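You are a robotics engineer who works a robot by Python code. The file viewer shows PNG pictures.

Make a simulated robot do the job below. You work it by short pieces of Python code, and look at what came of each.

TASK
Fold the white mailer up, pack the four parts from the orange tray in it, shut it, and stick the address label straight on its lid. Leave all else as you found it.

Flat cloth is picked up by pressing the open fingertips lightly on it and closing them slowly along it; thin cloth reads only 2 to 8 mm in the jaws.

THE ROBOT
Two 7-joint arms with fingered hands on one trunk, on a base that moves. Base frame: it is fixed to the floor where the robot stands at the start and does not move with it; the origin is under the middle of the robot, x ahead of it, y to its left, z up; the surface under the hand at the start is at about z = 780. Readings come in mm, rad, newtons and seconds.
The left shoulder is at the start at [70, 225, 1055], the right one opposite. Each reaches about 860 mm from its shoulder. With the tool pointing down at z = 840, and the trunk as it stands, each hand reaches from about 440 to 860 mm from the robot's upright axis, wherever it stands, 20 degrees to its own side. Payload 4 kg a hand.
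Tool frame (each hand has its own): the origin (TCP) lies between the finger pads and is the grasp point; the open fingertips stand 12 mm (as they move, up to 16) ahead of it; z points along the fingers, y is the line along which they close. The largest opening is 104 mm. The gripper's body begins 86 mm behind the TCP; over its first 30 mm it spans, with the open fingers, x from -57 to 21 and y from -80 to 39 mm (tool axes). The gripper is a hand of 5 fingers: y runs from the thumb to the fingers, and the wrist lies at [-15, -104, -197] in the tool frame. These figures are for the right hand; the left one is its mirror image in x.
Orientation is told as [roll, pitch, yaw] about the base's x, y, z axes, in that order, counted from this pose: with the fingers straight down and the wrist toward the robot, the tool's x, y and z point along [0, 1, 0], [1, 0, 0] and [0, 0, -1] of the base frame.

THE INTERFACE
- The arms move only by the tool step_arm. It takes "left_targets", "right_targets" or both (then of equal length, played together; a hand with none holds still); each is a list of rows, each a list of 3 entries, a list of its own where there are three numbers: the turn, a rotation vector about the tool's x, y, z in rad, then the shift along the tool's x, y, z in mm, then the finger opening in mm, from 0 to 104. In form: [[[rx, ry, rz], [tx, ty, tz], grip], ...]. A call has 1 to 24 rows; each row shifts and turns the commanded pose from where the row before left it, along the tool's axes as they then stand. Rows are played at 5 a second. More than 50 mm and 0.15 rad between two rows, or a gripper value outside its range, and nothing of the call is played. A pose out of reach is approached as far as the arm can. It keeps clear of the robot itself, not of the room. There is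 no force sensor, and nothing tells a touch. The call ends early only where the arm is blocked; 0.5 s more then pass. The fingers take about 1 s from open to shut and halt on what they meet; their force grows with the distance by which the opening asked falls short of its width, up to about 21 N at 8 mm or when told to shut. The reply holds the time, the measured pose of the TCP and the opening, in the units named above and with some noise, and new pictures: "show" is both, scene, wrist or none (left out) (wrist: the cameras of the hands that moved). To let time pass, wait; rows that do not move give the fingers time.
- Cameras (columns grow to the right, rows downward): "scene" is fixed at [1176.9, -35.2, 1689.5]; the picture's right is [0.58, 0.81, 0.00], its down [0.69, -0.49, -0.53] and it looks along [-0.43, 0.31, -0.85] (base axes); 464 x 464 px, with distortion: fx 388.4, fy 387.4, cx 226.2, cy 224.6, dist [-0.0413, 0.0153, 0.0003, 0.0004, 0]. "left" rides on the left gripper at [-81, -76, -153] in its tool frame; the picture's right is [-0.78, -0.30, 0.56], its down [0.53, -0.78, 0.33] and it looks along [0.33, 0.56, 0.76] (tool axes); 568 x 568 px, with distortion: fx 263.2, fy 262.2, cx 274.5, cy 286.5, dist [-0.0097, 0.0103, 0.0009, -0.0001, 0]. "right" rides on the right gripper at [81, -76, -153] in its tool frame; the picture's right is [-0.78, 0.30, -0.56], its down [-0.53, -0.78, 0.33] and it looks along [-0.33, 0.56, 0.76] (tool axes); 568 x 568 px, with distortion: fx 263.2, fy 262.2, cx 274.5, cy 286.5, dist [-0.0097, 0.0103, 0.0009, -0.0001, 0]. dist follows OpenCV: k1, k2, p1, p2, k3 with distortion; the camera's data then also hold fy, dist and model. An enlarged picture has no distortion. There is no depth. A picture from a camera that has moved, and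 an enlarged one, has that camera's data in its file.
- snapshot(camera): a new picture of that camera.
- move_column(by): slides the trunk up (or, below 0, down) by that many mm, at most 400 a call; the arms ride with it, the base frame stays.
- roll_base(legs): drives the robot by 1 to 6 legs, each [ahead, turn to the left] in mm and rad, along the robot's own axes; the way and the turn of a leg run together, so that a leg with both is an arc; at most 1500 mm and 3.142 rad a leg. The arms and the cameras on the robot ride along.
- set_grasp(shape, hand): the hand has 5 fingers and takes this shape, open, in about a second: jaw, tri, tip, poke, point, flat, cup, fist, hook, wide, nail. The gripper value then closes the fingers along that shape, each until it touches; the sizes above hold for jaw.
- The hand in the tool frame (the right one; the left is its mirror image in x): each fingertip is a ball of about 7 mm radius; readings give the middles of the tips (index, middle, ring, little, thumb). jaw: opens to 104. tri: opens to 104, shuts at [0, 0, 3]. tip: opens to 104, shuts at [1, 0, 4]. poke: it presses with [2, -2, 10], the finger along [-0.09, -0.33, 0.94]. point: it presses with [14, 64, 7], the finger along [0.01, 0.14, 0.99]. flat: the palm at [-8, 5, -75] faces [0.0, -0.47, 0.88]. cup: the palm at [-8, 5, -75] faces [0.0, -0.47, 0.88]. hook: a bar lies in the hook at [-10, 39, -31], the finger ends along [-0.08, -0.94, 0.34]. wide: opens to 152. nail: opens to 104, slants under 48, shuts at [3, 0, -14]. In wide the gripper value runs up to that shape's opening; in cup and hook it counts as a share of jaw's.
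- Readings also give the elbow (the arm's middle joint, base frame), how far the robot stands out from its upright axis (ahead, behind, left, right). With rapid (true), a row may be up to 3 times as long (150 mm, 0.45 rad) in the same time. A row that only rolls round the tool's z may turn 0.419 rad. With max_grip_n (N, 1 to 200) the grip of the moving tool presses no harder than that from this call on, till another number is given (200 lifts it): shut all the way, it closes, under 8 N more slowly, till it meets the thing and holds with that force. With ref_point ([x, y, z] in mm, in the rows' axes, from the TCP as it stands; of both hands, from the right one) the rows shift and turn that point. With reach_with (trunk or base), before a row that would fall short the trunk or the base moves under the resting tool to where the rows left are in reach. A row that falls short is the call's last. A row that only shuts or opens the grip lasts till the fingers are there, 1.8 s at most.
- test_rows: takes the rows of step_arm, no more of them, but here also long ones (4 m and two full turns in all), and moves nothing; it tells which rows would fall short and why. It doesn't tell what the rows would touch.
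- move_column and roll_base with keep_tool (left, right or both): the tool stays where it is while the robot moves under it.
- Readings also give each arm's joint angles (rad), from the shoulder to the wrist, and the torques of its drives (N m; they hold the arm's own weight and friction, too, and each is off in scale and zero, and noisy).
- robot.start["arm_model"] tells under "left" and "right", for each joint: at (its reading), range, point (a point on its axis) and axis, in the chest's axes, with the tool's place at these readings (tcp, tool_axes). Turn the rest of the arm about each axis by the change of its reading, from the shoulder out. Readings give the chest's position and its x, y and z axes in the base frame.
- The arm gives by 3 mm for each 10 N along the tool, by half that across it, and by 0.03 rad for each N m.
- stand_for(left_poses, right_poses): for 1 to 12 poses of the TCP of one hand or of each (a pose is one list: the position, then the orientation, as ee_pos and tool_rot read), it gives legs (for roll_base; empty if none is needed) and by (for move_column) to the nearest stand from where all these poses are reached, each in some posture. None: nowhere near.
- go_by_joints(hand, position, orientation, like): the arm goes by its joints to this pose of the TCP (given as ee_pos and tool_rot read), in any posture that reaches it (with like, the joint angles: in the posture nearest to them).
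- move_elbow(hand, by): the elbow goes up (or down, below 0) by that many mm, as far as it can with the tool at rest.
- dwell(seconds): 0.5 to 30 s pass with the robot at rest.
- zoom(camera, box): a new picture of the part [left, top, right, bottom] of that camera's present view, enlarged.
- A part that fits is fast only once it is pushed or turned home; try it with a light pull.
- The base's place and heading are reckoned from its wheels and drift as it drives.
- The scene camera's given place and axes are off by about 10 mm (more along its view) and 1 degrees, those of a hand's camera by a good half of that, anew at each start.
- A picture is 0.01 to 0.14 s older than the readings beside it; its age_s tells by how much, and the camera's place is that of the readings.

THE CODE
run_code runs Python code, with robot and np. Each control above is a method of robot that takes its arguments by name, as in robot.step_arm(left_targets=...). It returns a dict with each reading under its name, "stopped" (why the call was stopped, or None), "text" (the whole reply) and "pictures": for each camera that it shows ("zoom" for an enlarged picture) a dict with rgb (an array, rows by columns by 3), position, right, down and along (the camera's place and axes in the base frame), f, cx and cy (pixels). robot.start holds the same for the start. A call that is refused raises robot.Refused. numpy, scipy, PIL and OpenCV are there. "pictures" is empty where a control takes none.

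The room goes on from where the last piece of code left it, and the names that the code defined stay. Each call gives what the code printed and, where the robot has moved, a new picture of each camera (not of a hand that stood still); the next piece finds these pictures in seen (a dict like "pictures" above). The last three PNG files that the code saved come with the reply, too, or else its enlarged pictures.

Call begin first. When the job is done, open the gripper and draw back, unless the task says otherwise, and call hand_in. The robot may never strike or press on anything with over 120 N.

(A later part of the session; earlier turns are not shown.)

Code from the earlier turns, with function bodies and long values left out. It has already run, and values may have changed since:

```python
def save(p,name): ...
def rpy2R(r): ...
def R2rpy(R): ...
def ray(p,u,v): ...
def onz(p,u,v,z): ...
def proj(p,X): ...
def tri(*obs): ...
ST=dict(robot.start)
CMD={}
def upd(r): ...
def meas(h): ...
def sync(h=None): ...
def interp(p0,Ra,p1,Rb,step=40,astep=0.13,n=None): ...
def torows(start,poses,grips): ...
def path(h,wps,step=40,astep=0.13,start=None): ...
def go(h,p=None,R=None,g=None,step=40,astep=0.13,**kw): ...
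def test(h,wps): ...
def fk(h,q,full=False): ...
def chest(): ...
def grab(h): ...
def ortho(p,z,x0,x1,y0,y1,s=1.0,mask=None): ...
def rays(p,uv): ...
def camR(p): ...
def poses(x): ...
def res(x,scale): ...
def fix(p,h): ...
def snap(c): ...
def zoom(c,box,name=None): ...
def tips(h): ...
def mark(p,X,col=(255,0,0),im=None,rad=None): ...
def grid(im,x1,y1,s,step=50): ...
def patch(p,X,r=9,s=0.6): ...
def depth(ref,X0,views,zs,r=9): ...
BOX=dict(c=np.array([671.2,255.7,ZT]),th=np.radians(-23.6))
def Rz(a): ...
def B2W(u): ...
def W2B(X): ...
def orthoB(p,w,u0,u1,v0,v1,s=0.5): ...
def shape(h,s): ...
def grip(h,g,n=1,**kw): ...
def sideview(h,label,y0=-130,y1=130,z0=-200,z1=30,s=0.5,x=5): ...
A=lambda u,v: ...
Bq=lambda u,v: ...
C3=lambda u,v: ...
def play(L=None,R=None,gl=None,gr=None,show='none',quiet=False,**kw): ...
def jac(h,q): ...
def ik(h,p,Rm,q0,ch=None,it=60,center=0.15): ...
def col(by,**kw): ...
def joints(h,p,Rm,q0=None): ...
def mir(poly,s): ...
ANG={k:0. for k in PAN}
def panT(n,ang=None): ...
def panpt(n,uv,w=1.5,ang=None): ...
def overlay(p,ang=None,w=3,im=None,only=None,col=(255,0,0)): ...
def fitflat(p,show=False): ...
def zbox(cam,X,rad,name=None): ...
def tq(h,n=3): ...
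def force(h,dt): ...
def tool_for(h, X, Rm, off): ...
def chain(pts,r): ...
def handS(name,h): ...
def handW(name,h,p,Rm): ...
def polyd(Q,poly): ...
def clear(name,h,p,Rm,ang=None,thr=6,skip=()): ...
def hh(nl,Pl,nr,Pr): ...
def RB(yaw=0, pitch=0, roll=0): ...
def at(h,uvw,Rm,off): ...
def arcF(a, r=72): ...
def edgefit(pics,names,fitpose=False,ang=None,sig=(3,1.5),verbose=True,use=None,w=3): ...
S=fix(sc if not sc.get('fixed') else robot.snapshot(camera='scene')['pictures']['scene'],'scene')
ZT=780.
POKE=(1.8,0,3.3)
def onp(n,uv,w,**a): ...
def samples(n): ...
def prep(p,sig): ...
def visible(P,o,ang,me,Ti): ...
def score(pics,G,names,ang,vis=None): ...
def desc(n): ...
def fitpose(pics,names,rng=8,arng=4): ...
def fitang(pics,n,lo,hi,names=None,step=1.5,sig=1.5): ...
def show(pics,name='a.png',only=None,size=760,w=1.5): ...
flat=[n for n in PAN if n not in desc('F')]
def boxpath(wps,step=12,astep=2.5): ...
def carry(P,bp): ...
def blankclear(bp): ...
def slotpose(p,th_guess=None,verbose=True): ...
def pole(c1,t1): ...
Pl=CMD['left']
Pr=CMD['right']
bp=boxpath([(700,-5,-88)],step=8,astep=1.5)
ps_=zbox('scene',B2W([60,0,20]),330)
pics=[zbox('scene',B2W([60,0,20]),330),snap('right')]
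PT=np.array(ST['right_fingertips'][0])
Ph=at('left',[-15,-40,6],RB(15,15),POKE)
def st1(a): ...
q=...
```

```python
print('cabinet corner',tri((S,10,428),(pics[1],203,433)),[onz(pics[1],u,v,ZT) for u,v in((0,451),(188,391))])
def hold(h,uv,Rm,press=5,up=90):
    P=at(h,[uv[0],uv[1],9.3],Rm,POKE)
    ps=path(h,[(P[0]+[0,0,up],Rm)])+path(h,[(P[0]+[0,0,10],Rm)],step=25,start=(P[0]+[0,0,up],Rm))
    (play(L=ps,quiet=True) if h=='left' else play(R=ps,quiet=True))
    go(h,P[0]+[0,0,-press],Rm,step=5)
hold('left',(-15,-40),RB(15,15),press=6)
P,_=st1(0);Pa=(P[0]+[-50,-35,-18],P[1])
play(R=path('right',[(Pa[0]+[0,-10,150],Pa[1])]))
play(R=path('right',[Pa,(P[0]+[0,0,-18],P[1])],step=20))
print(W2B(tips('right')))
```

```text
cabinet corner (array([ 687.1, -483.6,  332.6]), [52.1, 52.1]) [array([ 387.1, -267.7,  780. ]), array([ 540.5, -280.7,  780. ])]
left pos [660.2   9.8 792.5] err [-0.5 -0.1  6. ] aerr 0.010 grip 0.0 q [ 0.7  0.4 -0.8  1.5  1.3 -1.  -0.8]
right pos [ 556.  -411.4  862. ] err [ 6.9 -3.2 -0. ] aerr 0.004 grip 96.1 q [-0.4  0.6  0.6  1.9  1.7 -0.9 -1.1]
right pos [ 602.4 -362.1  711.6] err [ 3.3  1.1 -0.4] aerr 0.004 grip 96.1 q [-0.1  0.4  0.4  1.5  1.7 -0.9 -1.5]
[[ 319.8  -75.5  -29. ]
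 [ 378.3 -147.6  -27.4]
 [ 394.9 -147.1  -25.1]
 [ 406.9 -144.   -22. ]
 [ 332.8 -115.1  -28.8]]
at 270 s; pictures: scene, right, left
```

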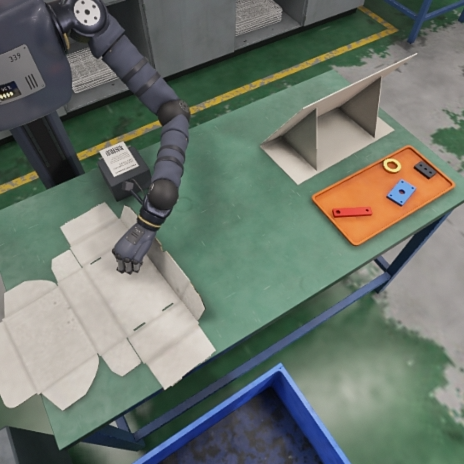

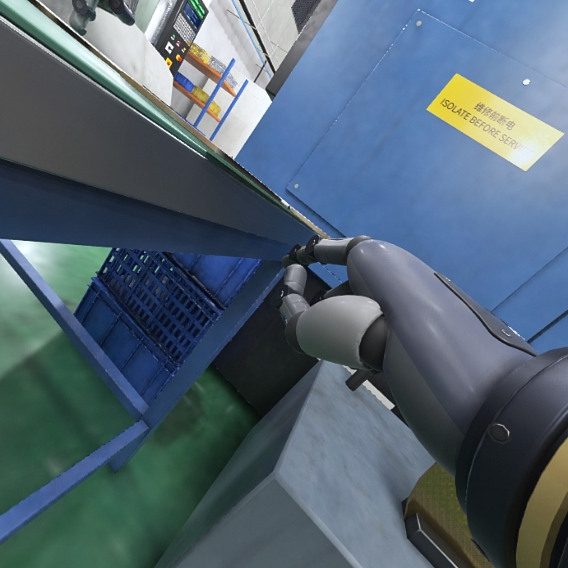

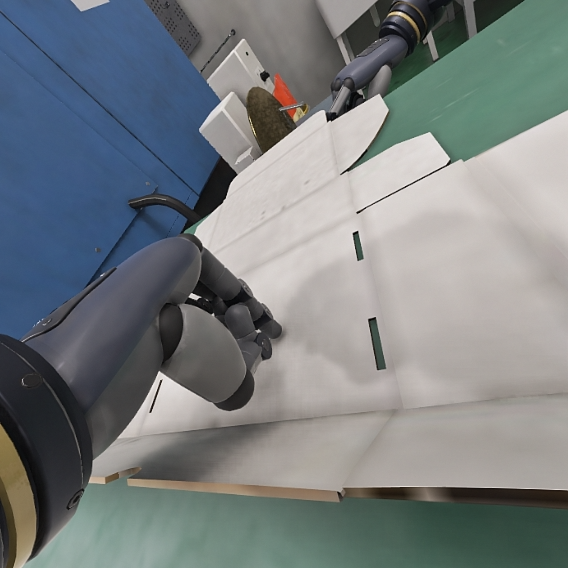

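```python
play(R=path('right',[st1(a)[0] for a in np.arange(0,41,4)],step=18));print(ST['right_elbow'])
ANG.update(B=40,lid=25,tuck=1)
pics=[zbox('scene',B2W([60,0,60]),330),snap('left')]
fitang(pics,'B',10,70,['B','eBL','eBR']);fitang(pics,'lid',-10,60,['lid','dL','dR']);show(pics)
```

```text
right pos [ 611.8 -268.1  945.3] err [ 2.8 -1.3 -1.8] aerr 0.009 grip 0.1 q [ 0.1  0.7  0.2  1.9  1.7 -1.1 -0.8]
[210.8, -446.2, 911.6]
B 46 (score 78, next 41 at 37)
lid 17 (score 115, next 36 at 8)
at 275 s; pictures: scene, right, a.png
```

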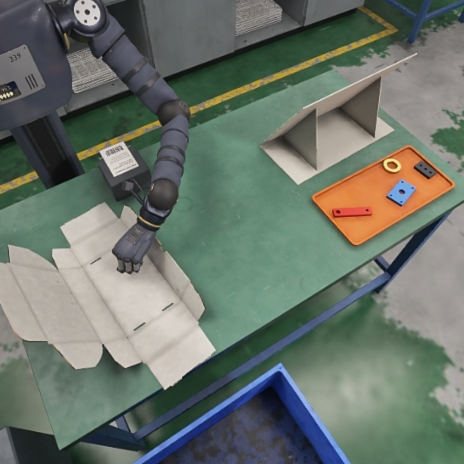

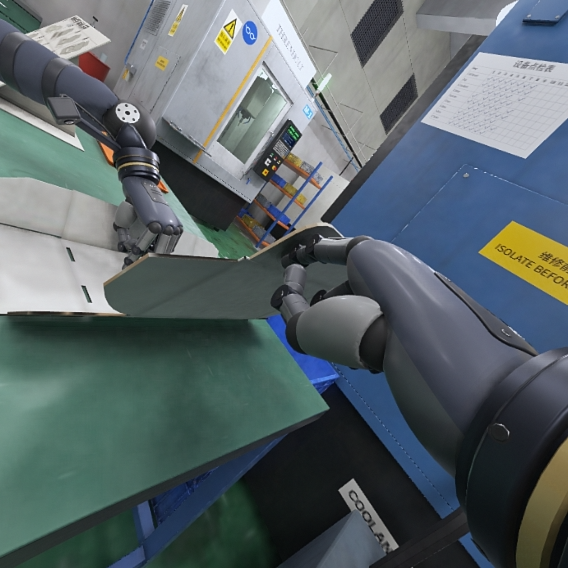

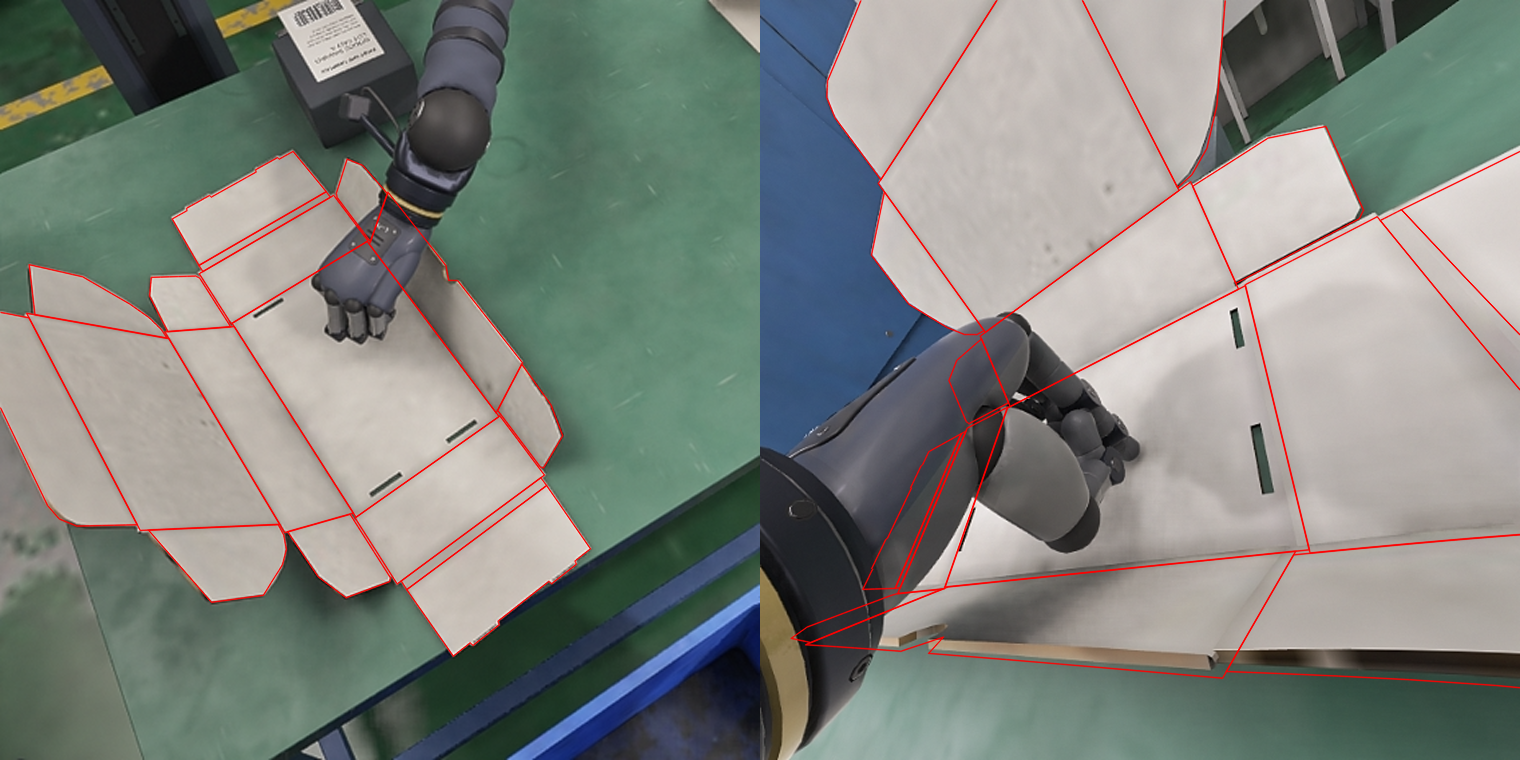

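```python
upd(robot.move_elbow(hand='right',by=90));print(ST['right_elbow'],ST['right_joint angles'])
def st1(a):
    ang=dict(ANG,B=a,lid=0.39*a,tuck=0.03*a)
    return at('right',panpt('tuck',(325,-80),-8,ang)[0],RB(137+(a-46)*0.5,38),PT),ang
ps=[st1(a)[0] for a in np.arange(47,92,4)]
print(hh('poke',CMD['left'],'point',ps[-1]),clear('poke','left',*CMD['left'],st1(91)[1]))
play(R=path('right',ps,step=18));print(ST['right_elbow'])
ANG.update(B=90,lid=35,tuck=1)
pics=[zbox('scene',B2W([60,0,60]),330),snap('left')]
fitang(pics,'B',60,110,['B','eBL','eBR']);fitang(pics,'lid',0,60,['lid','dL','dR']);show(pics)
```

```text
[194.3, -515.1, 1006.1] [0.033, 1.091, -0.068, 1.908, 2.051, -0.665, -0.988]
(92, 'wrist', 'index') [('index', 'table', -3), ('index', 'base', -6)]
right pos [618.3 -36.2 967.4] err [ 2.2 -1.5 -0.1] aerr 0.006 grip 95.9 q [ 0.7  0.7 -0.6  1.9  1.7 -0.8 -0.7]
[343.2, -421.6, 958.5]
B 102 (score 63, next 53 at 93)
lid 20 (score 44, next 29 at 40)
at 281 s; pictures: scene, right, a.png
```

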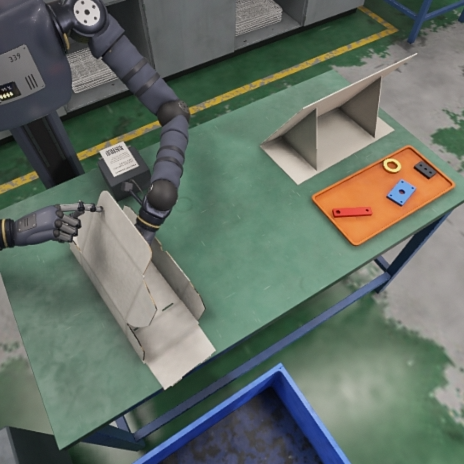

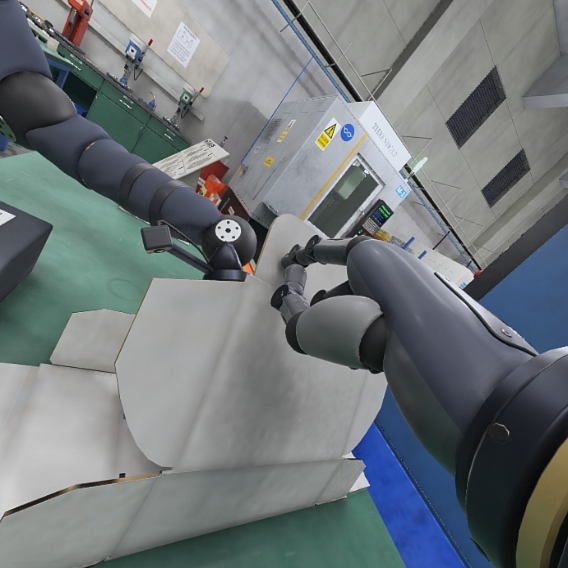

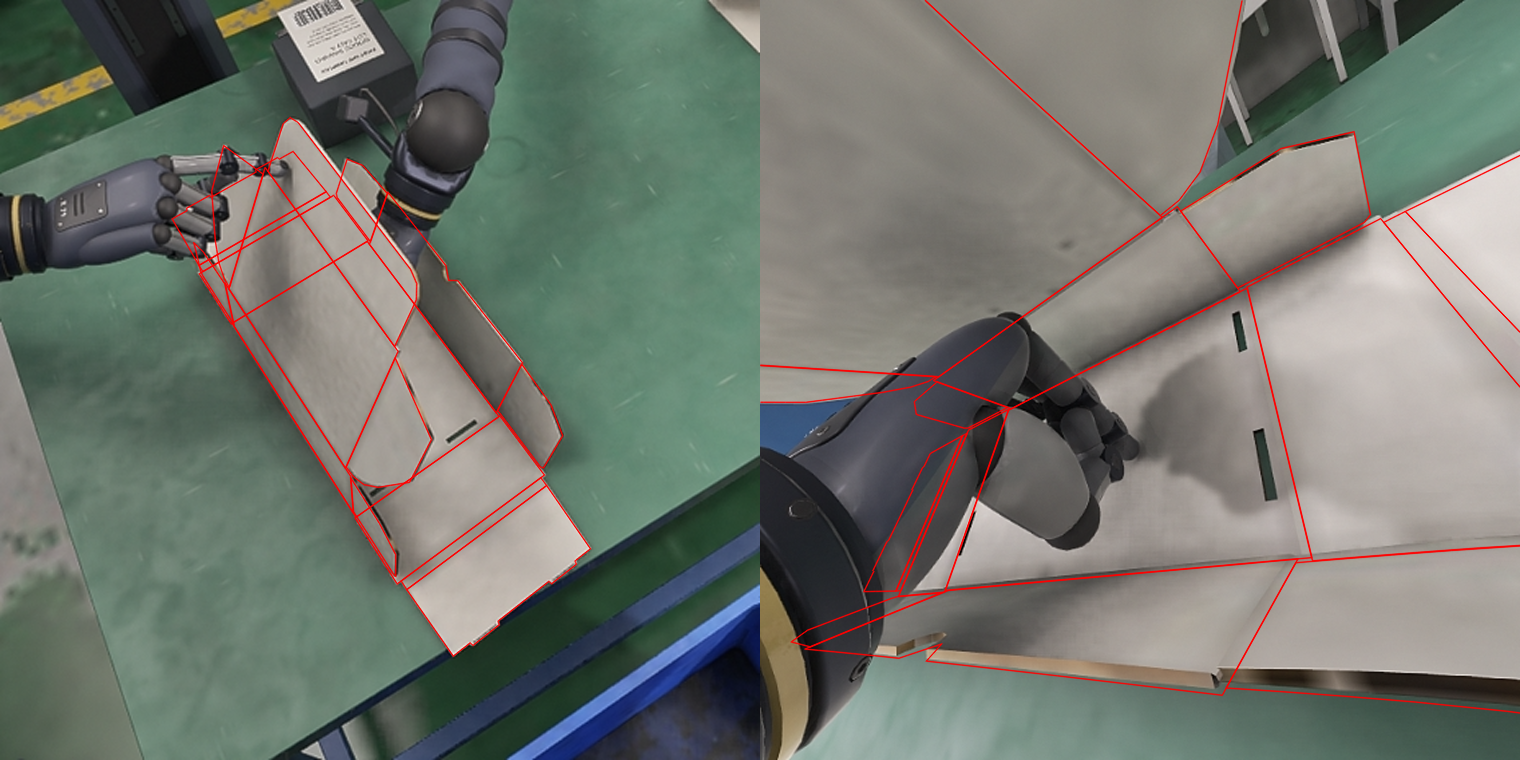

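```python
ps=[st1(a)[0] for a in np.arange(85,40,-5)]
play(R=path('right',ps,step=25))
go('right',*at('right',[260,-120,90],RB(135,25),PT))
ANG.update(B=60,lid=10,tuck=0)
pics=[zbox('scene',B2W([60,0,60]),330),snap('left'),snap('right')]
fitang(pics,'B',30,90,['B','eBL','eBR']);fitang(pics,'lid',-20,40,['lid','dL','dR']);fitang(pics,'tuck',-10,20);show(pics,size=640)
```

```text
right pos [ 610.5 -269.7  949.5] err [ 1.8 -0.3 -1.8] aerr 0.008 grip 0.0 q [ 0.   1.1 -0.1  1.9  2.1 -0.6 -1. ]
right pos [ 570.3 -319.7  846.5] err [ 4.9 -1.2 -1.2] aerr 0.007 grip 0.0 q [-0.2  1.2 -0.   1.9  2.  -0.6 -1.1]
B 62 (score 118, next 67 at 52)
lid 6 (score 134, next 44 at 14)
tuck 2 (score 83, next 41 at 11)
at 287 s; pictures: scene, right, a.png
```

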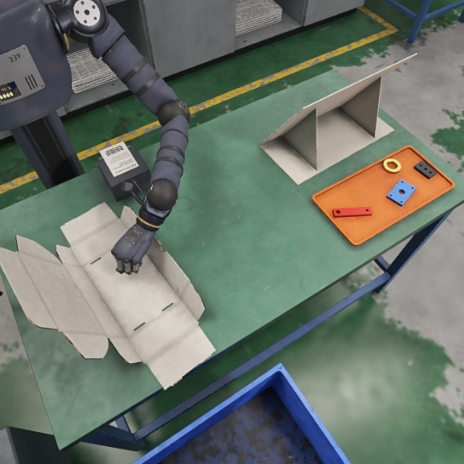

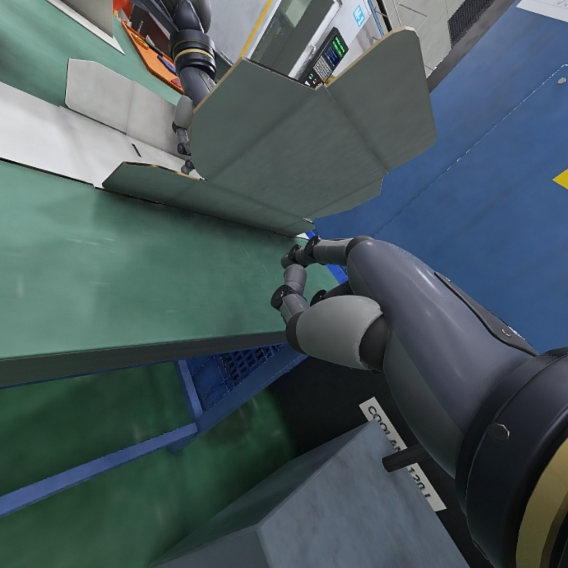

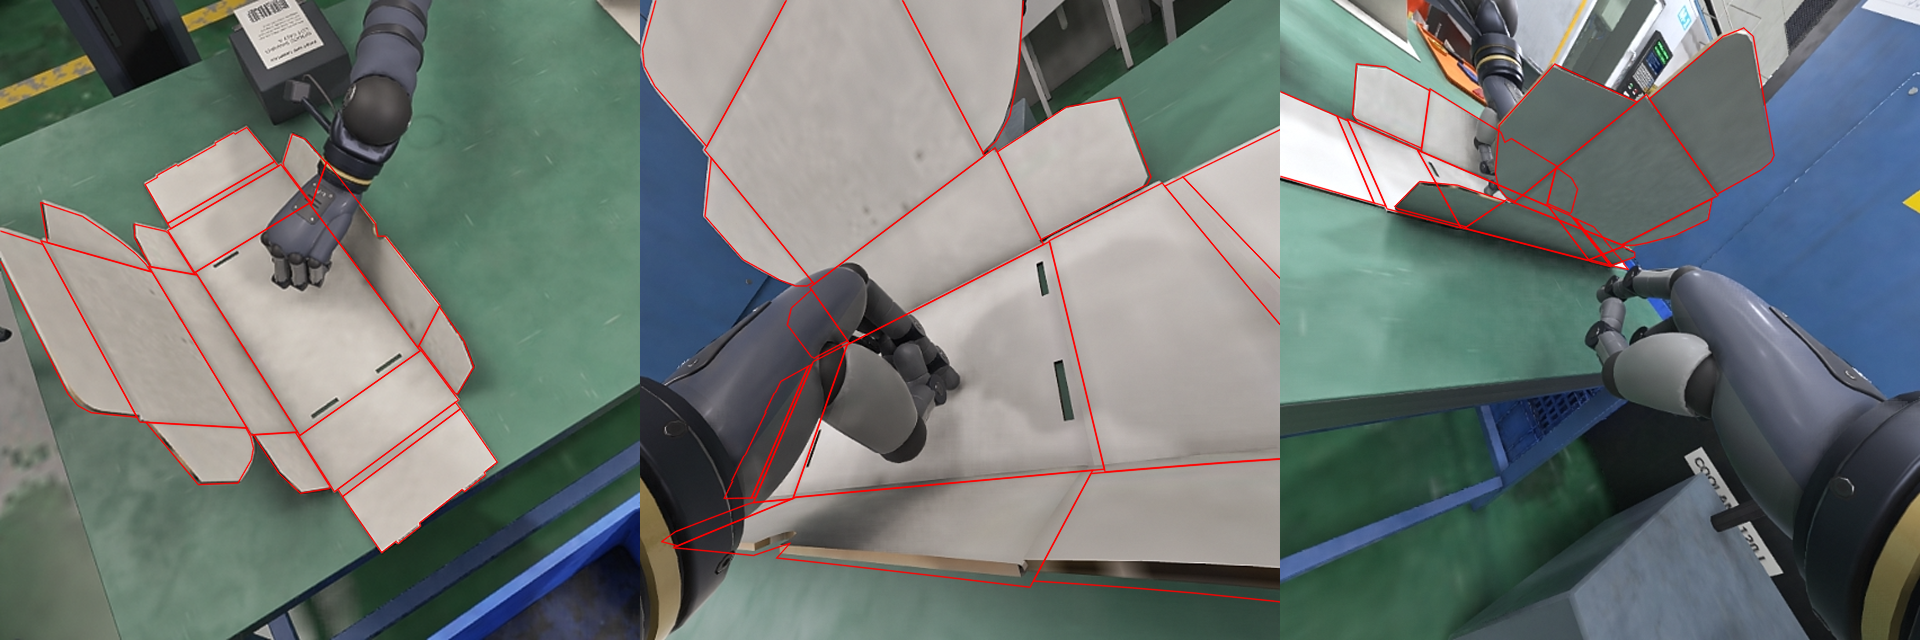

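```python
def rehold(h,uv,Rm,press=6,up=18):
    go(h,CMD[h][0]+[0,0,up+6],step=12,quiet=True);hold(h,uv,Rm,press,up)
rehold('left',(-36,-40),RB(5,12))
def st2(a):
    ang=dict(ANG,B=a,lid=min(6,118-a))
    return at('right',panpt('B',(134,-40),-6.5,ang)[0],RB(160,35-(a-62)*0.3),PT),ang
q=ST['right_joint angles']
for a in (62,80,100,120,140):
    P,ang=st2(a);q,e,mg,el=ik('right',*P,q,it=30);print(a,clear('point','right',*P,ang),hh('poke',CMD['left'],'point',P),clear('poke','left',*CMD['left'],ang),'%.3f %.2f'%(e,mg),el)
```

```text
left pos [660.   30.7 792.7] err [0.1 0.3 6.2] aerr 0.008 grip 0.0 q [ 0.7  0.4 -0.8  1.3  1.4 -1.1 -1. ]
62 [('index', 'B', -5), ('index', 'lid', -2)] (107, 'middle', 'index') [('index', 'table', -3), ('index', 'base', -6), ('thumb', 'F', 3)] 0.000 0.87 [ 309.7 -397.4  912.9]
80 [('index', 'B', -5), ('index', 'lid', 2)] (91, 'middle', 'index') [('index', 'table', -3), ('index', 'base', -6), ('thumb', 'F', 3)] 0.000 0.88 [ 314.9 -397.8  916.3]
100 [('index', 'B', -3), ('index', 'lid', 4)] (71, 'middle', 'index') [('index', 'table', -3), ('index', 'base', -6), ('thumb', 'F', 3)] 0.000 0.89 [ 326.8 -398.9  924.7]
120 [('index', 'B', -2), ('index', 'lid', 4)] (51, 'middle', 'index') [('index', 'table', -3), ('index', 'base', -6), ('thumb', 'F', 3)] 0.000 0.90 [ 342.5 -397.2  934.8]
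140 [('index', 'B', 0), ('index', 'lid', 4)] (32, 'middle', 'index') [('index', 'table', -3), ('index', 'base', -6), ('middle', 'lid', 3), ('thumb', 'F', 3), ('palm', 'lid', 1)] 0.000 0.89 [ 359.9 -391.9  945.3]
at 290 s; pictures: scene, left
```

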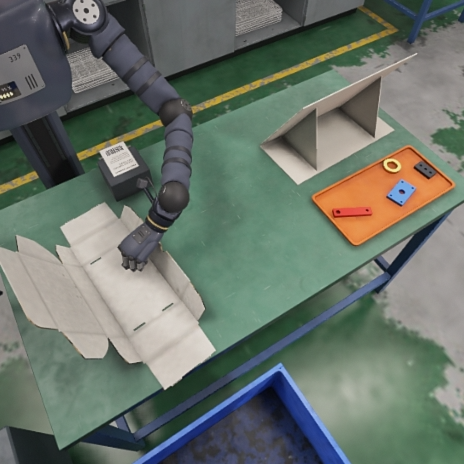

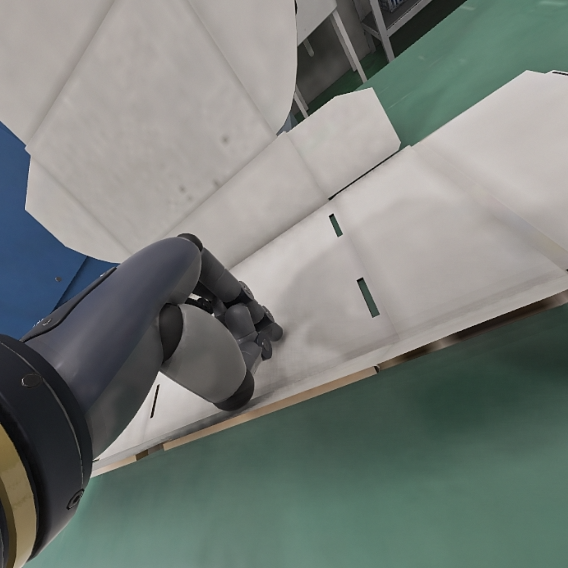

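```python
P,_=st2(62)
play(R=path('right',[(P[0]+B2W([45,0,0])-B2W([0,0,0]),P[1])]));print(ST['right_fingertips'][0])
PT=np.array(ST['right_fingertips'][0])
play(R=path('right',[st2(a)[0] for a in np.arange(60,141,4)],step=12));print(ST['right_elbow'],W2B(tips('right')[0]),W2B(tips('left')[0]))
ANG.update(B=138,lid=-20,tuck=0)
pics=[zbox('scene',B2W([0,0,60]),300),snap('left'),snap('right')]
fitpose(pics,['base','oL','iL','oR','iR'],3,1.5)
fitang(pics,'B',110,155,['B','eBL','eBR']);fitang(pics,'lid',-50,10,['lid','dL','dR']);show(pics,size=640)
```

```text
right pos [ 667.4 -212.5  798.3] err [2.8 0.  0.7] aerr 0.008 grip 0.0 q [ 0.5  0.6 -0.4  1.2  2.  -1.2 -1.5]
[14.1, 61.6, 0.4]
right pos [ 660.5 -109.6  815.9] err [ 3.1 -4.6  3. ] aerr 0.012 grip 96.0 q [ 0.7  0.6 -0.8  1.5  1.5 -1.1 -0.8]
[365.1, -399.7, 958.4] [ 42.9 -38.   47. ] [-39.  -39.    9.6]
pose [700.1  -5.  780. ] -87.28 score 242
B 136 (score 91, next 62 at 144)
lid -5 (score 91, next 31 at 4)
at 297 s; pictures: scene, right, a.png
```

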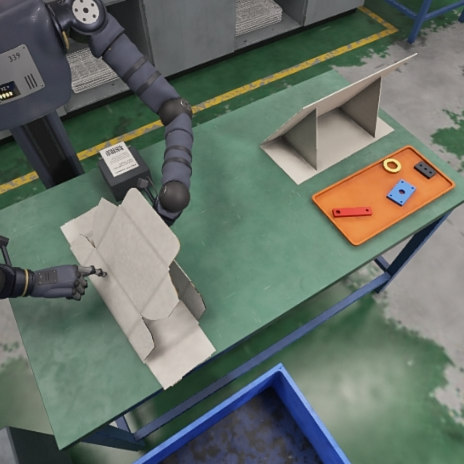

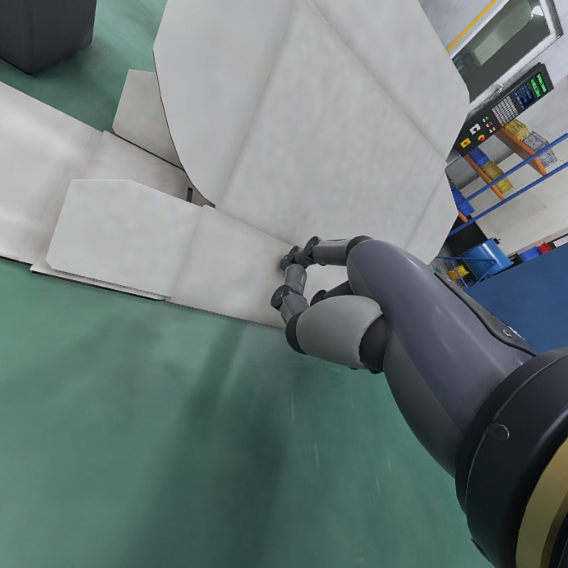

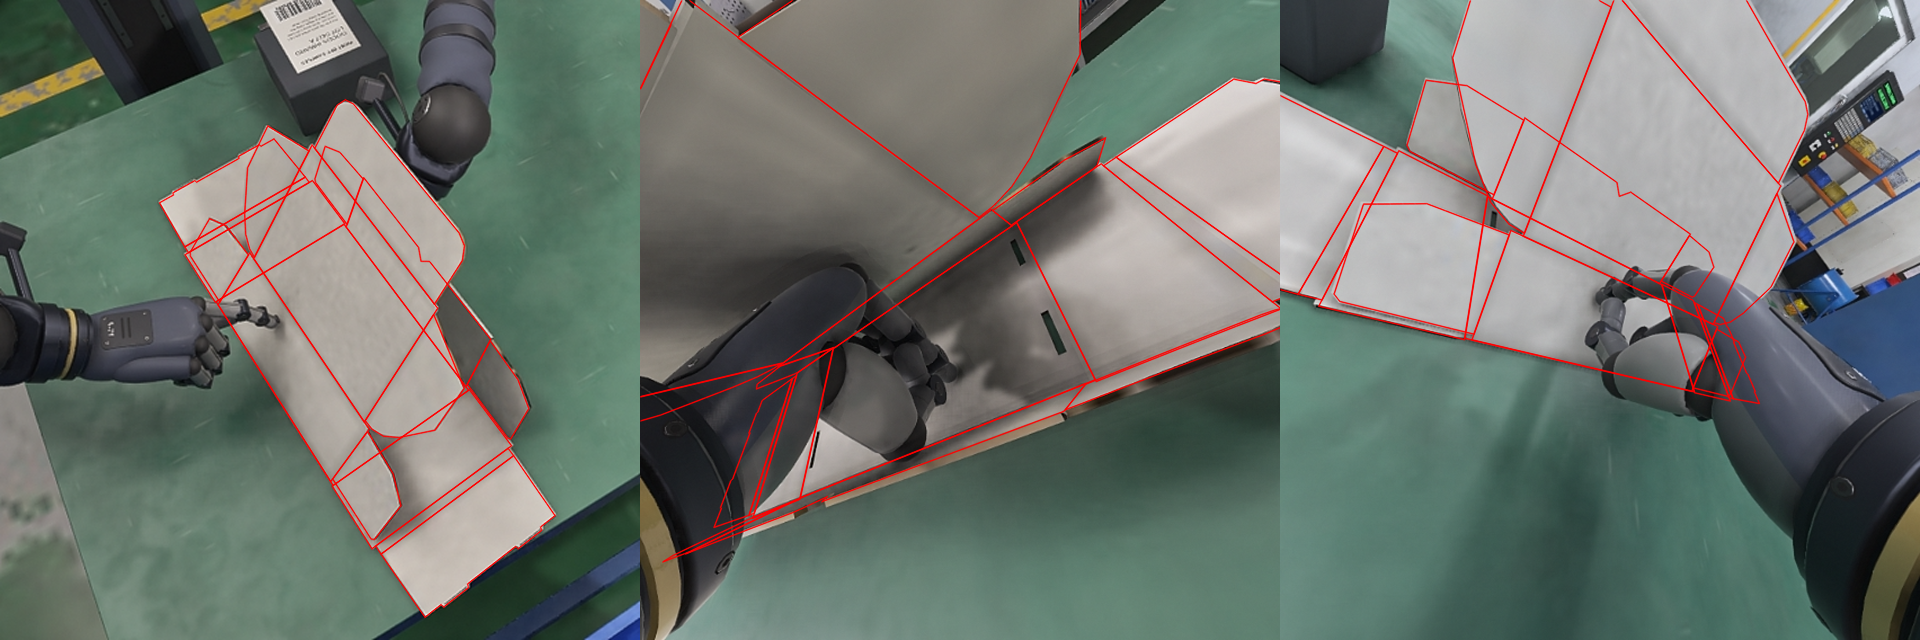

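```python
upd(robot.dwell(seconds=5))
play(R=path('right',[st2(a)[0] for a in np.arange(135,64,-7)],step=15))
go('right',*at('right',[190,-100,80],RB(150,25),PT))
ANG.update(B=88,lid=0,tuck=0)
pics=[zbox('scene',B2W([30,0,60]),300),snap('left'),snap('right')]
fitang(pics,'B',60,110,['B','eBL','eBR']);fitang(pics,'lid',-30,30,['lid','dL','dR']);fitang(pics,'F',40,80,desc('F'));show(pics,size=640)
```

```text
right pos [ 666.5 -169.2  795. ] err [ 3.  -1.5 -1.5] aerr 0.009 grip 0.0 q [ 0.5  0.6 -0.5  1.3  2.  -1.1 -1.4]
right pos [ 599.3 -257.2  834.3] err [ 3.2 -1.4 -0. ] aerr 0.007 grip 0.0 q [ 0.2  1.  -0.4  1.7  1.9 -0.9 -1.2]
B 106 (score 105, next 96 at 94)
lid 3 (score 104, next 45 at -15)
F 56 (score 149, next 72 at 66)
at 305 s; pictures: scene, right, a.png
```

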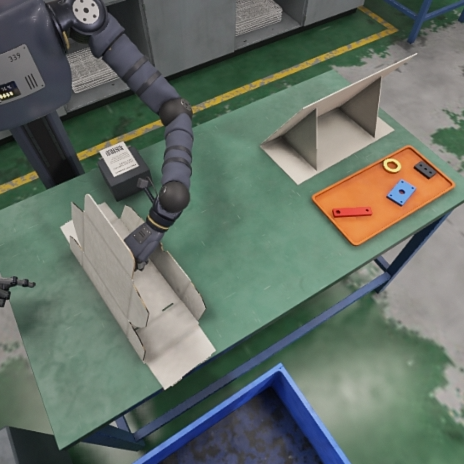

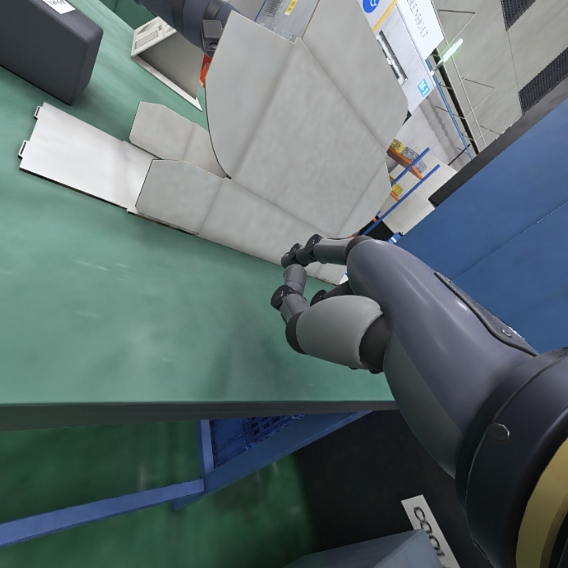

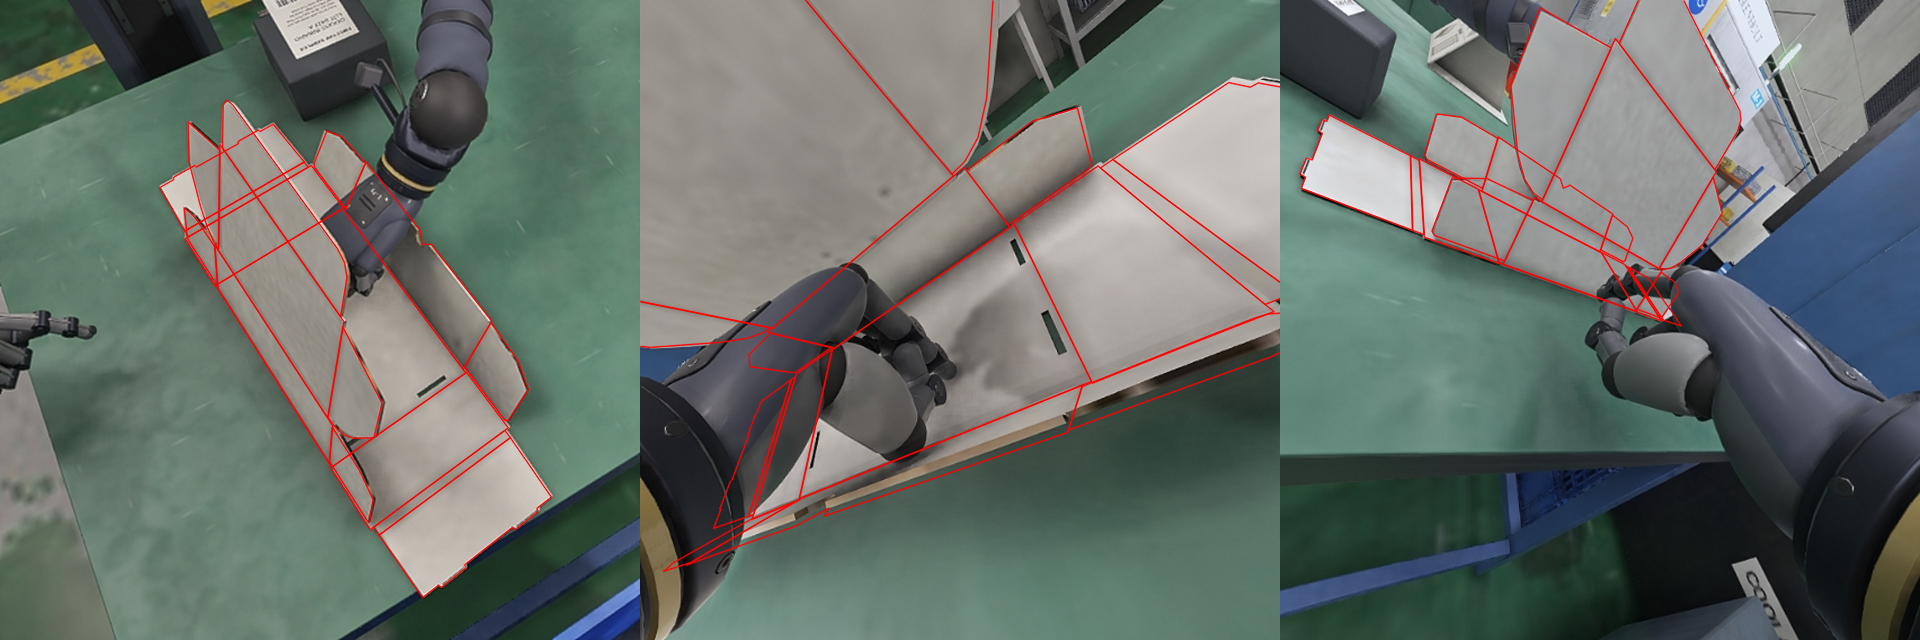

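```python
ANG['F']=58
PT=np.array([13,61,1.])
def st3(d,w=9,v=-84):
    ang=dict(ANG,B=106-d,lid=3-0.74*d,tuck=-0.2*d)
    return at('right',panpt('tuck',(337,v),w,ang)[0],RB(100,25),PT),ang
q=ST['right_joint angles']
for d in (0,15,30,40):
    P,ang=st3(d);q,e,mg,el=ik('right',*P,q,it=30);print(d,P[0],clear('point','right',*P,ang),hh('poke',CMD['left'],'point',P),'%.3f %.2f'%(e,mg),el)
Pa,_=st3(0,30,-84);Pb=(Pa[0]+[-20,0,60],Pa[1]);Pc=at('right',[150,-130,300],RB(110,25),PT)
for P in path('right',[Pc,Pb,Pa])[::2]: print(clear('point','right',*P,thr=15),hh('poke',CMD['left'],'point',P)[0],end=' | ')
```

```text
0 [ 564.1  -21.6 1002.1] [('index', 'tuck', -8)] (128, 'wrist', 'index') 0.000 0.12 [ 373.6 -279.7  903.6]
15 [ 569.1 -126.3 1017.2] [('index', 'tuck', -1)] (192, 'palm', 'index') 0.015 0.00 [ 346.3 -405.5  944.6]
30 [ 573.9 -227.5  987.3] [('index', 'tuck', 2)] (244, 'palm', 'index') 0.000 0.02 [ 231.2 -509.1  999.8]
40 [ 576.6 -283.5  944.9] [('index', 'tuck', 2)] (274, 'palm', 'index') 0.000 0.13 [ 170.2 -536.5 1045.9]
[] 196 | [] 206 | [] 242 | [] 244 | [] 207 | [] 152 | [('index', 'tuck', 5), ('middle', 'tuck', 8)] 109 |
at 305 s; pictures: none, as the robot has not moved
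```

```python
def st3(d,w=9,v=-84):
    ang=dict(ANG,B=106-d,lid=3-0.74*d,tuck=-0.2*d)
    return at('right',panpt('tuck',(337,v),w,ang)[0],RB(100,42),PT),ang
Pa,_=st3(0,28,-84);Pb=(Pa[0]+[-30,0,70],Pa[1]);Pc=at('right',[150,-150,330],RB(110,42),PT)
for P in path('right',[Pc,Pb,Pa])[::2]: print(clear('point','right',*P,thr=10),hh('poke',CMD['left'],'point',P)[0],end=' | ')
play(R=path('right',[Pc,Pb]));play(R=path('right',[Pa],step=15))
play(R=path('right',[st3(d)[0] for d in np.arange(0,33,4)],step=20))
ANG.update(B=76,lid=-20,tuck=-5)
pics=[zbox('scene',B2W([30,0,60]),300),snap('left')]
fitang(pics,'B',55,100,['B','eBL','eBR']);fitang(pics,'lid',-45,0,['lid','dL','dR']);show(pics,size=640)
```

```text
[] 198 | [] 210 | [] 245 | [] 296 | [] 250 | [] 194 | [] 137 | NOTE ['right hand out of reach, approached as far as the arm can: row 6 (row 6: joint 4 at its end (1 is at the shoulder); short by 25.0 mm and 0.07 rad)']
Traceback (most recent call last):
  File "code61", line 7, in <module>
    play(R=path('right',[Pc,Pb]));play(R=path('right',[Pa],step=15))
    ~~~~^^^^^^^^^^^^^^^^^^^^^^^^^
  File "code25", line 24, in play
    raise RuntimeError('move cut short: %s %s'%(r.get('stopped'),[(h,ST[h+'_ee_pos'],ST[h+'_tool_rot']) for h in P]))
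RuntimeError: move cut short: None [('right', [541.1, -210.6, 1013.5], [-0.026, -0.669, 0.586])]
at 308 s; pictures: scene, right
```

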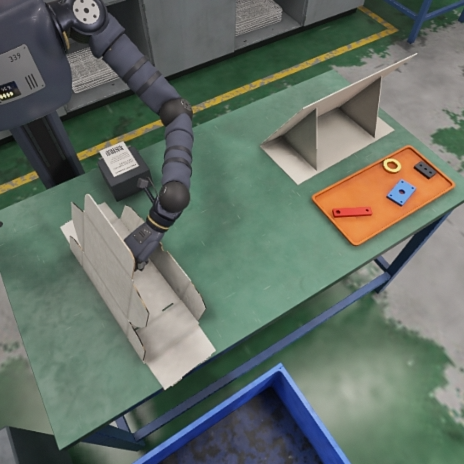

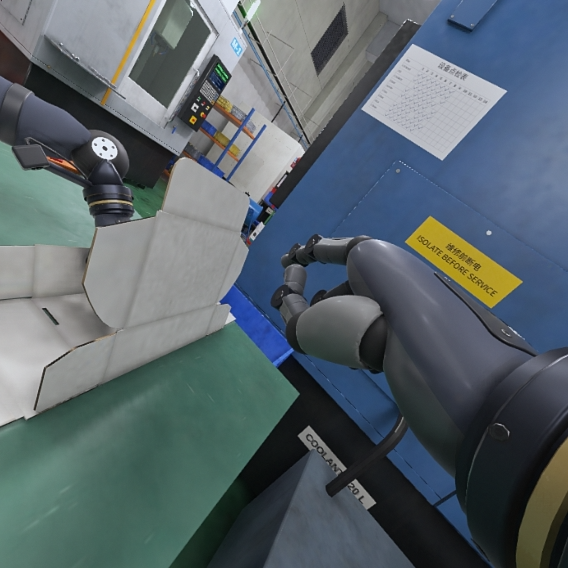

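```python
go('right',[600,-270,1080],rpy2R([0,-0.2,1.2]))
shape('right','jaw')
JF=np.array([0,59,3.])
def st3(d,w=9):
    ang=dict(ANG,B=106-d,lid=3-0.74*d,tuck=-0.2*d)
    return at('right',panpt('tuck',(345,-30),w,ang)[0],RB(175,10-d*0.3),JF),ang
ANG.update(B=106,lid=3,tuck=1)
Pa,_=st3(0,28);Pb=(Pa[0]+[0,0,60],Pa[1]);Pc=(Pb[0]+[0,-150,0],Pb[1])
for P in path('right',[Pc,Pb,Pa])[::2]: print(clear('jaw104','right',*P,thr=10),hh('poke',CMD['left'],'jaw104',P)[0],end=' | ')
print(test('right',[Pc,Pb,Pa,st3(15)[0],st3(32)[0]]))
for d in (0,15,32): P,ang=st3(d);print(clear('jaw104','right',*P,ang))
```

```text
right pos [ 599.6 -268.8 1078.6] err [-0.4  1.2 -1.4] aerr 0.004 grip 0.0 q [-0.7  2.   0.8  1.8  2.5 -1.  -1. ]
[] 278 | [] 238 | [] 201 | [] 146 | [('index', 'tuck', -6), ('middle', 'tuck', 8), ('ring', 'tuck', 0), ('little', 'tuck', 1)] 106 | right hand would fall short: row 2, 3 (row 2: joint 1, 2 at its end (1 is at the shoulder); short by 26.0 mm and 0.0 rad; another posture of the arm reaches the last pose; with reach_with the robot looks for a place from which the rows are in reach)
right fingertips at the last pose, as now bent (base frame): [[674.0, -216.0, 1009.0], [691.0, -217.0, 1008.0], [707.0, -216.0, 1012.0], [723.0, -220.0, 1031.0], [675.0, -335.0, 1011.0]]
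[('index', 'tuck', -4), ('middle', 'tuck', -6), ('ring', 'tuck', -5), ('little', 'tuck', 0)]
[('index', 'tuck', -6), ('middle', 'tuck', -2), ('ring', 'tuck', -2), ('little', 'tuck', -3)]
[('index', 'tuck', -1), ('middle', 'tuck', -2), ('ring', 'tuck', 0)]
at 311 s; pictures: scene, right
```

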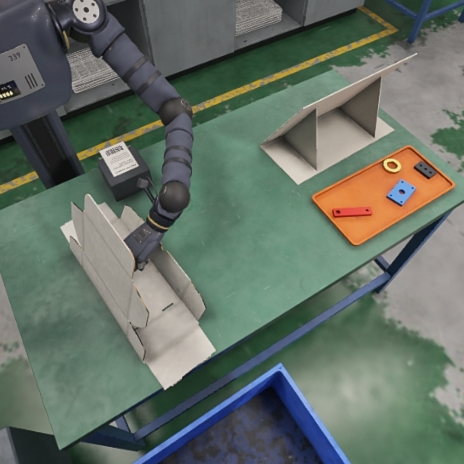

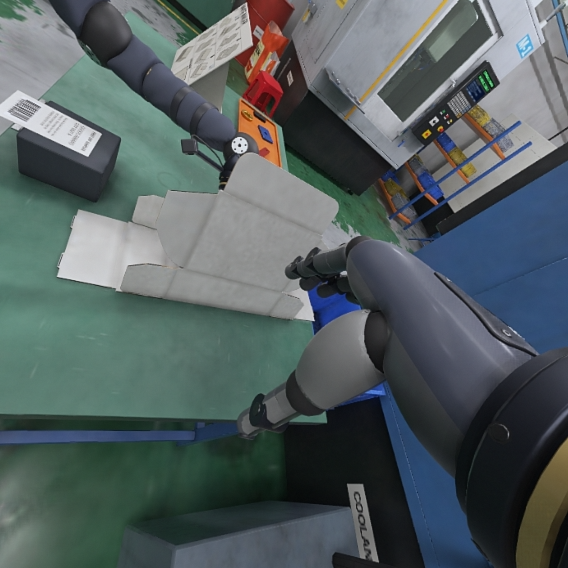

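```python
go('right',[600,-380,1050],rpy2R([0,-0.2,1.2]))
joints('right',[600,-380,1050],rpy2R([0,-0.2,1.2]),[1.0,1.0,-0.8,1.6,1.8,-1.2,-0.6])
Pa,_=st3(0,34);Pb=(Pa[0]+[0,0,55],Pa[1]);Pc=(Pb[0]+[0,-150,0],Pb[1])
t=test('right',[Pc,Pb,Pa,st3(15)[0],st3(32)[0]]);print(t[:300])
if t.startswith('every'):
    play(R=path('right',[Pc,Pb]));play(R=path('right',[Pa],step=15))
    play(R=path('right',[st3(d,11)[0] for d in np.arange(0,33,4)],step=20))
    ANG.update(B=76,lid=-20,tuck=-5)
    pics=[zbox('scene',B2W([30,0,60]),300),snap('left')]
    fitang(pics,'B',55,100,['B','eBL','eBR']);fitang(pics,'lid',-45,0,['lid','dL','dR']);show(pics,size=640)
```

```text
right pos [ 598.4 -378.9 1044.5] err [-1.6  1.1 -5.5] aerr 0.005 grip 96.8 q [-0.8  1.8  0.8  1.5  2.5 -1.2 -1.2]
ik [ 1.   1.3 -0.6  1.5  2.1 -1.5 -1. ] e 0.000 mg 0.52 [ 273.8 -535.4 1109.7]
right [ 599.6 -381.  1049.2] [ 0.9  1.2 -0.6  1.5  2.1 -1.5 -0.9] [276.9, -532.5, 1104.4]
every row is in reach
right fingertips at the last pose, as now bent (base frame): [[674.0, -217.0, 1011.0], [691.0, -218.0, 1010.0], [707.0, -218.0, 1014.0], [723.0, -221.0, 1033.0], [675.0, -336.0, 1012.0]]
right pos [ 662.6  -25.  1075.3] err [-3.3  1.4  1.2] aerr 0.003 grip 96.8 q [ 1.3  0.4 -0.9  1.4  1.7 -1.4 -0.6]
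right pos [ 665.   -25.9 1020.6] err [-0.9  0.5  1.5] aerr 0.006 grip 96.8 q [ 1.2  0.4 -0.9  1.4  1.7 -1.4 -0.7]
right pos [ 678.6 -276.4 1014.6] err [ 0.9 -1.3 -0.2] aerr 0.006 grip 96.8 q [ 1.3  0.8 -0.8  1.2  1.8 -1.7 -1.1]
B 60 (score 86, next 54 at 91)
lid -3 (score 127, next 51 at -12)
at 329 s; pictures: scene, right, a.png
```

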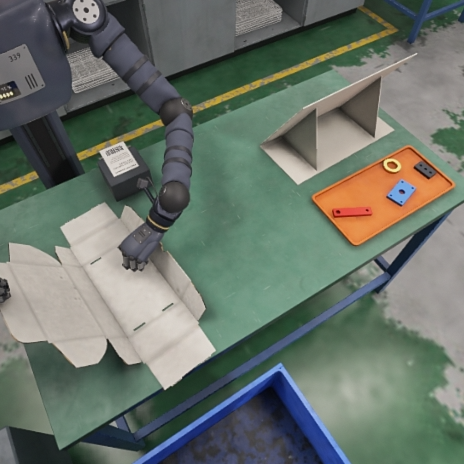

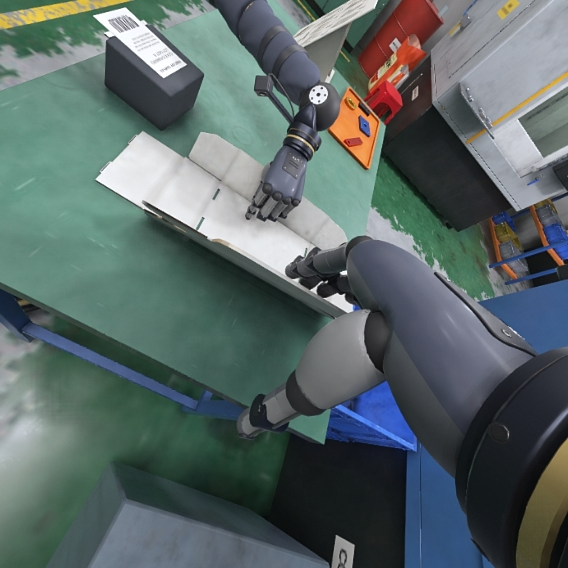

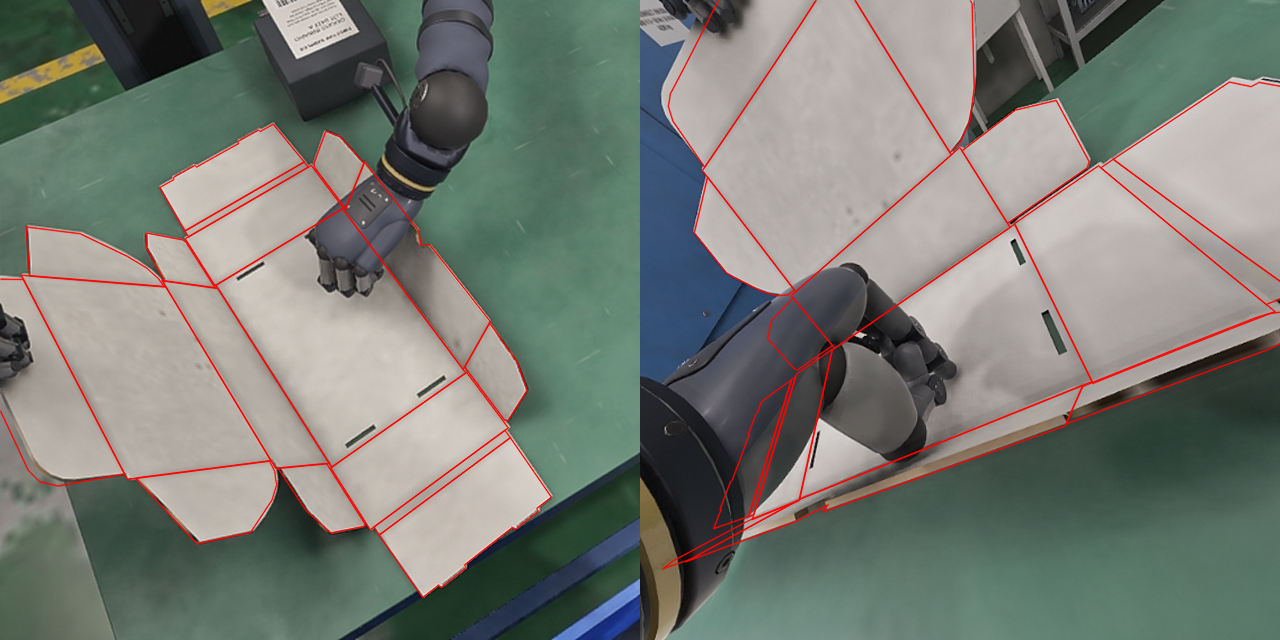

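```python
play(R=path('right',[st3(d,11)[0] for d in np.arange(28,3,-4)],step=20))
play(R=path('right',[(CMD['right'][0]+[0,10,70],None)],step=20));go('right',CMD['right'][0]+[-60,-250,0])
pics=[zbox('scene',B2W([30,0,60]),300),snap('left'),snap('right')]
ANG.update(B=90,lid=0,tuck=0)
fitang(pics,'B',60,110,['B','eBL','eBR','lid','dL','dR']);fitang(pics,'lid',-25,20,['lid','dL','dR']);fitang(pics,'B',60,110,['B','eBL','eBR','lid','dL','dR']);show(pics,size=640)
```

```text
right pos [ 667.4  -75.3 1037. ] err [-0.9  1.1  0.2] aerr 0.004 grip 96.8 q [ 1.3  0.5 -0.9  1.4  1.8 -1.4 -0.7]
right pos [ 668.5  -66.8 1110. ] err [ 0.2 -0.4  3.2] aerr 0.004 grip 96.8 q [ 1.4  0.5 -0.9  1.4  1.8 -1.5 -0.6]
right pos [ 605.7 -317.8 1104.7] err [-2.6 -1.4 -2.1] aerr 0.006 grip 96.8 q [ 1.2  1.  -0.6  1.4  2.  -1.8 -1. ]
B 81 (score 220, next 120 at 92)
lid -1 (score 118, next 55 at 11)
B 81 (score 228, next 119 at 92)
at 340 s; pictures: scene, right, a.png
```

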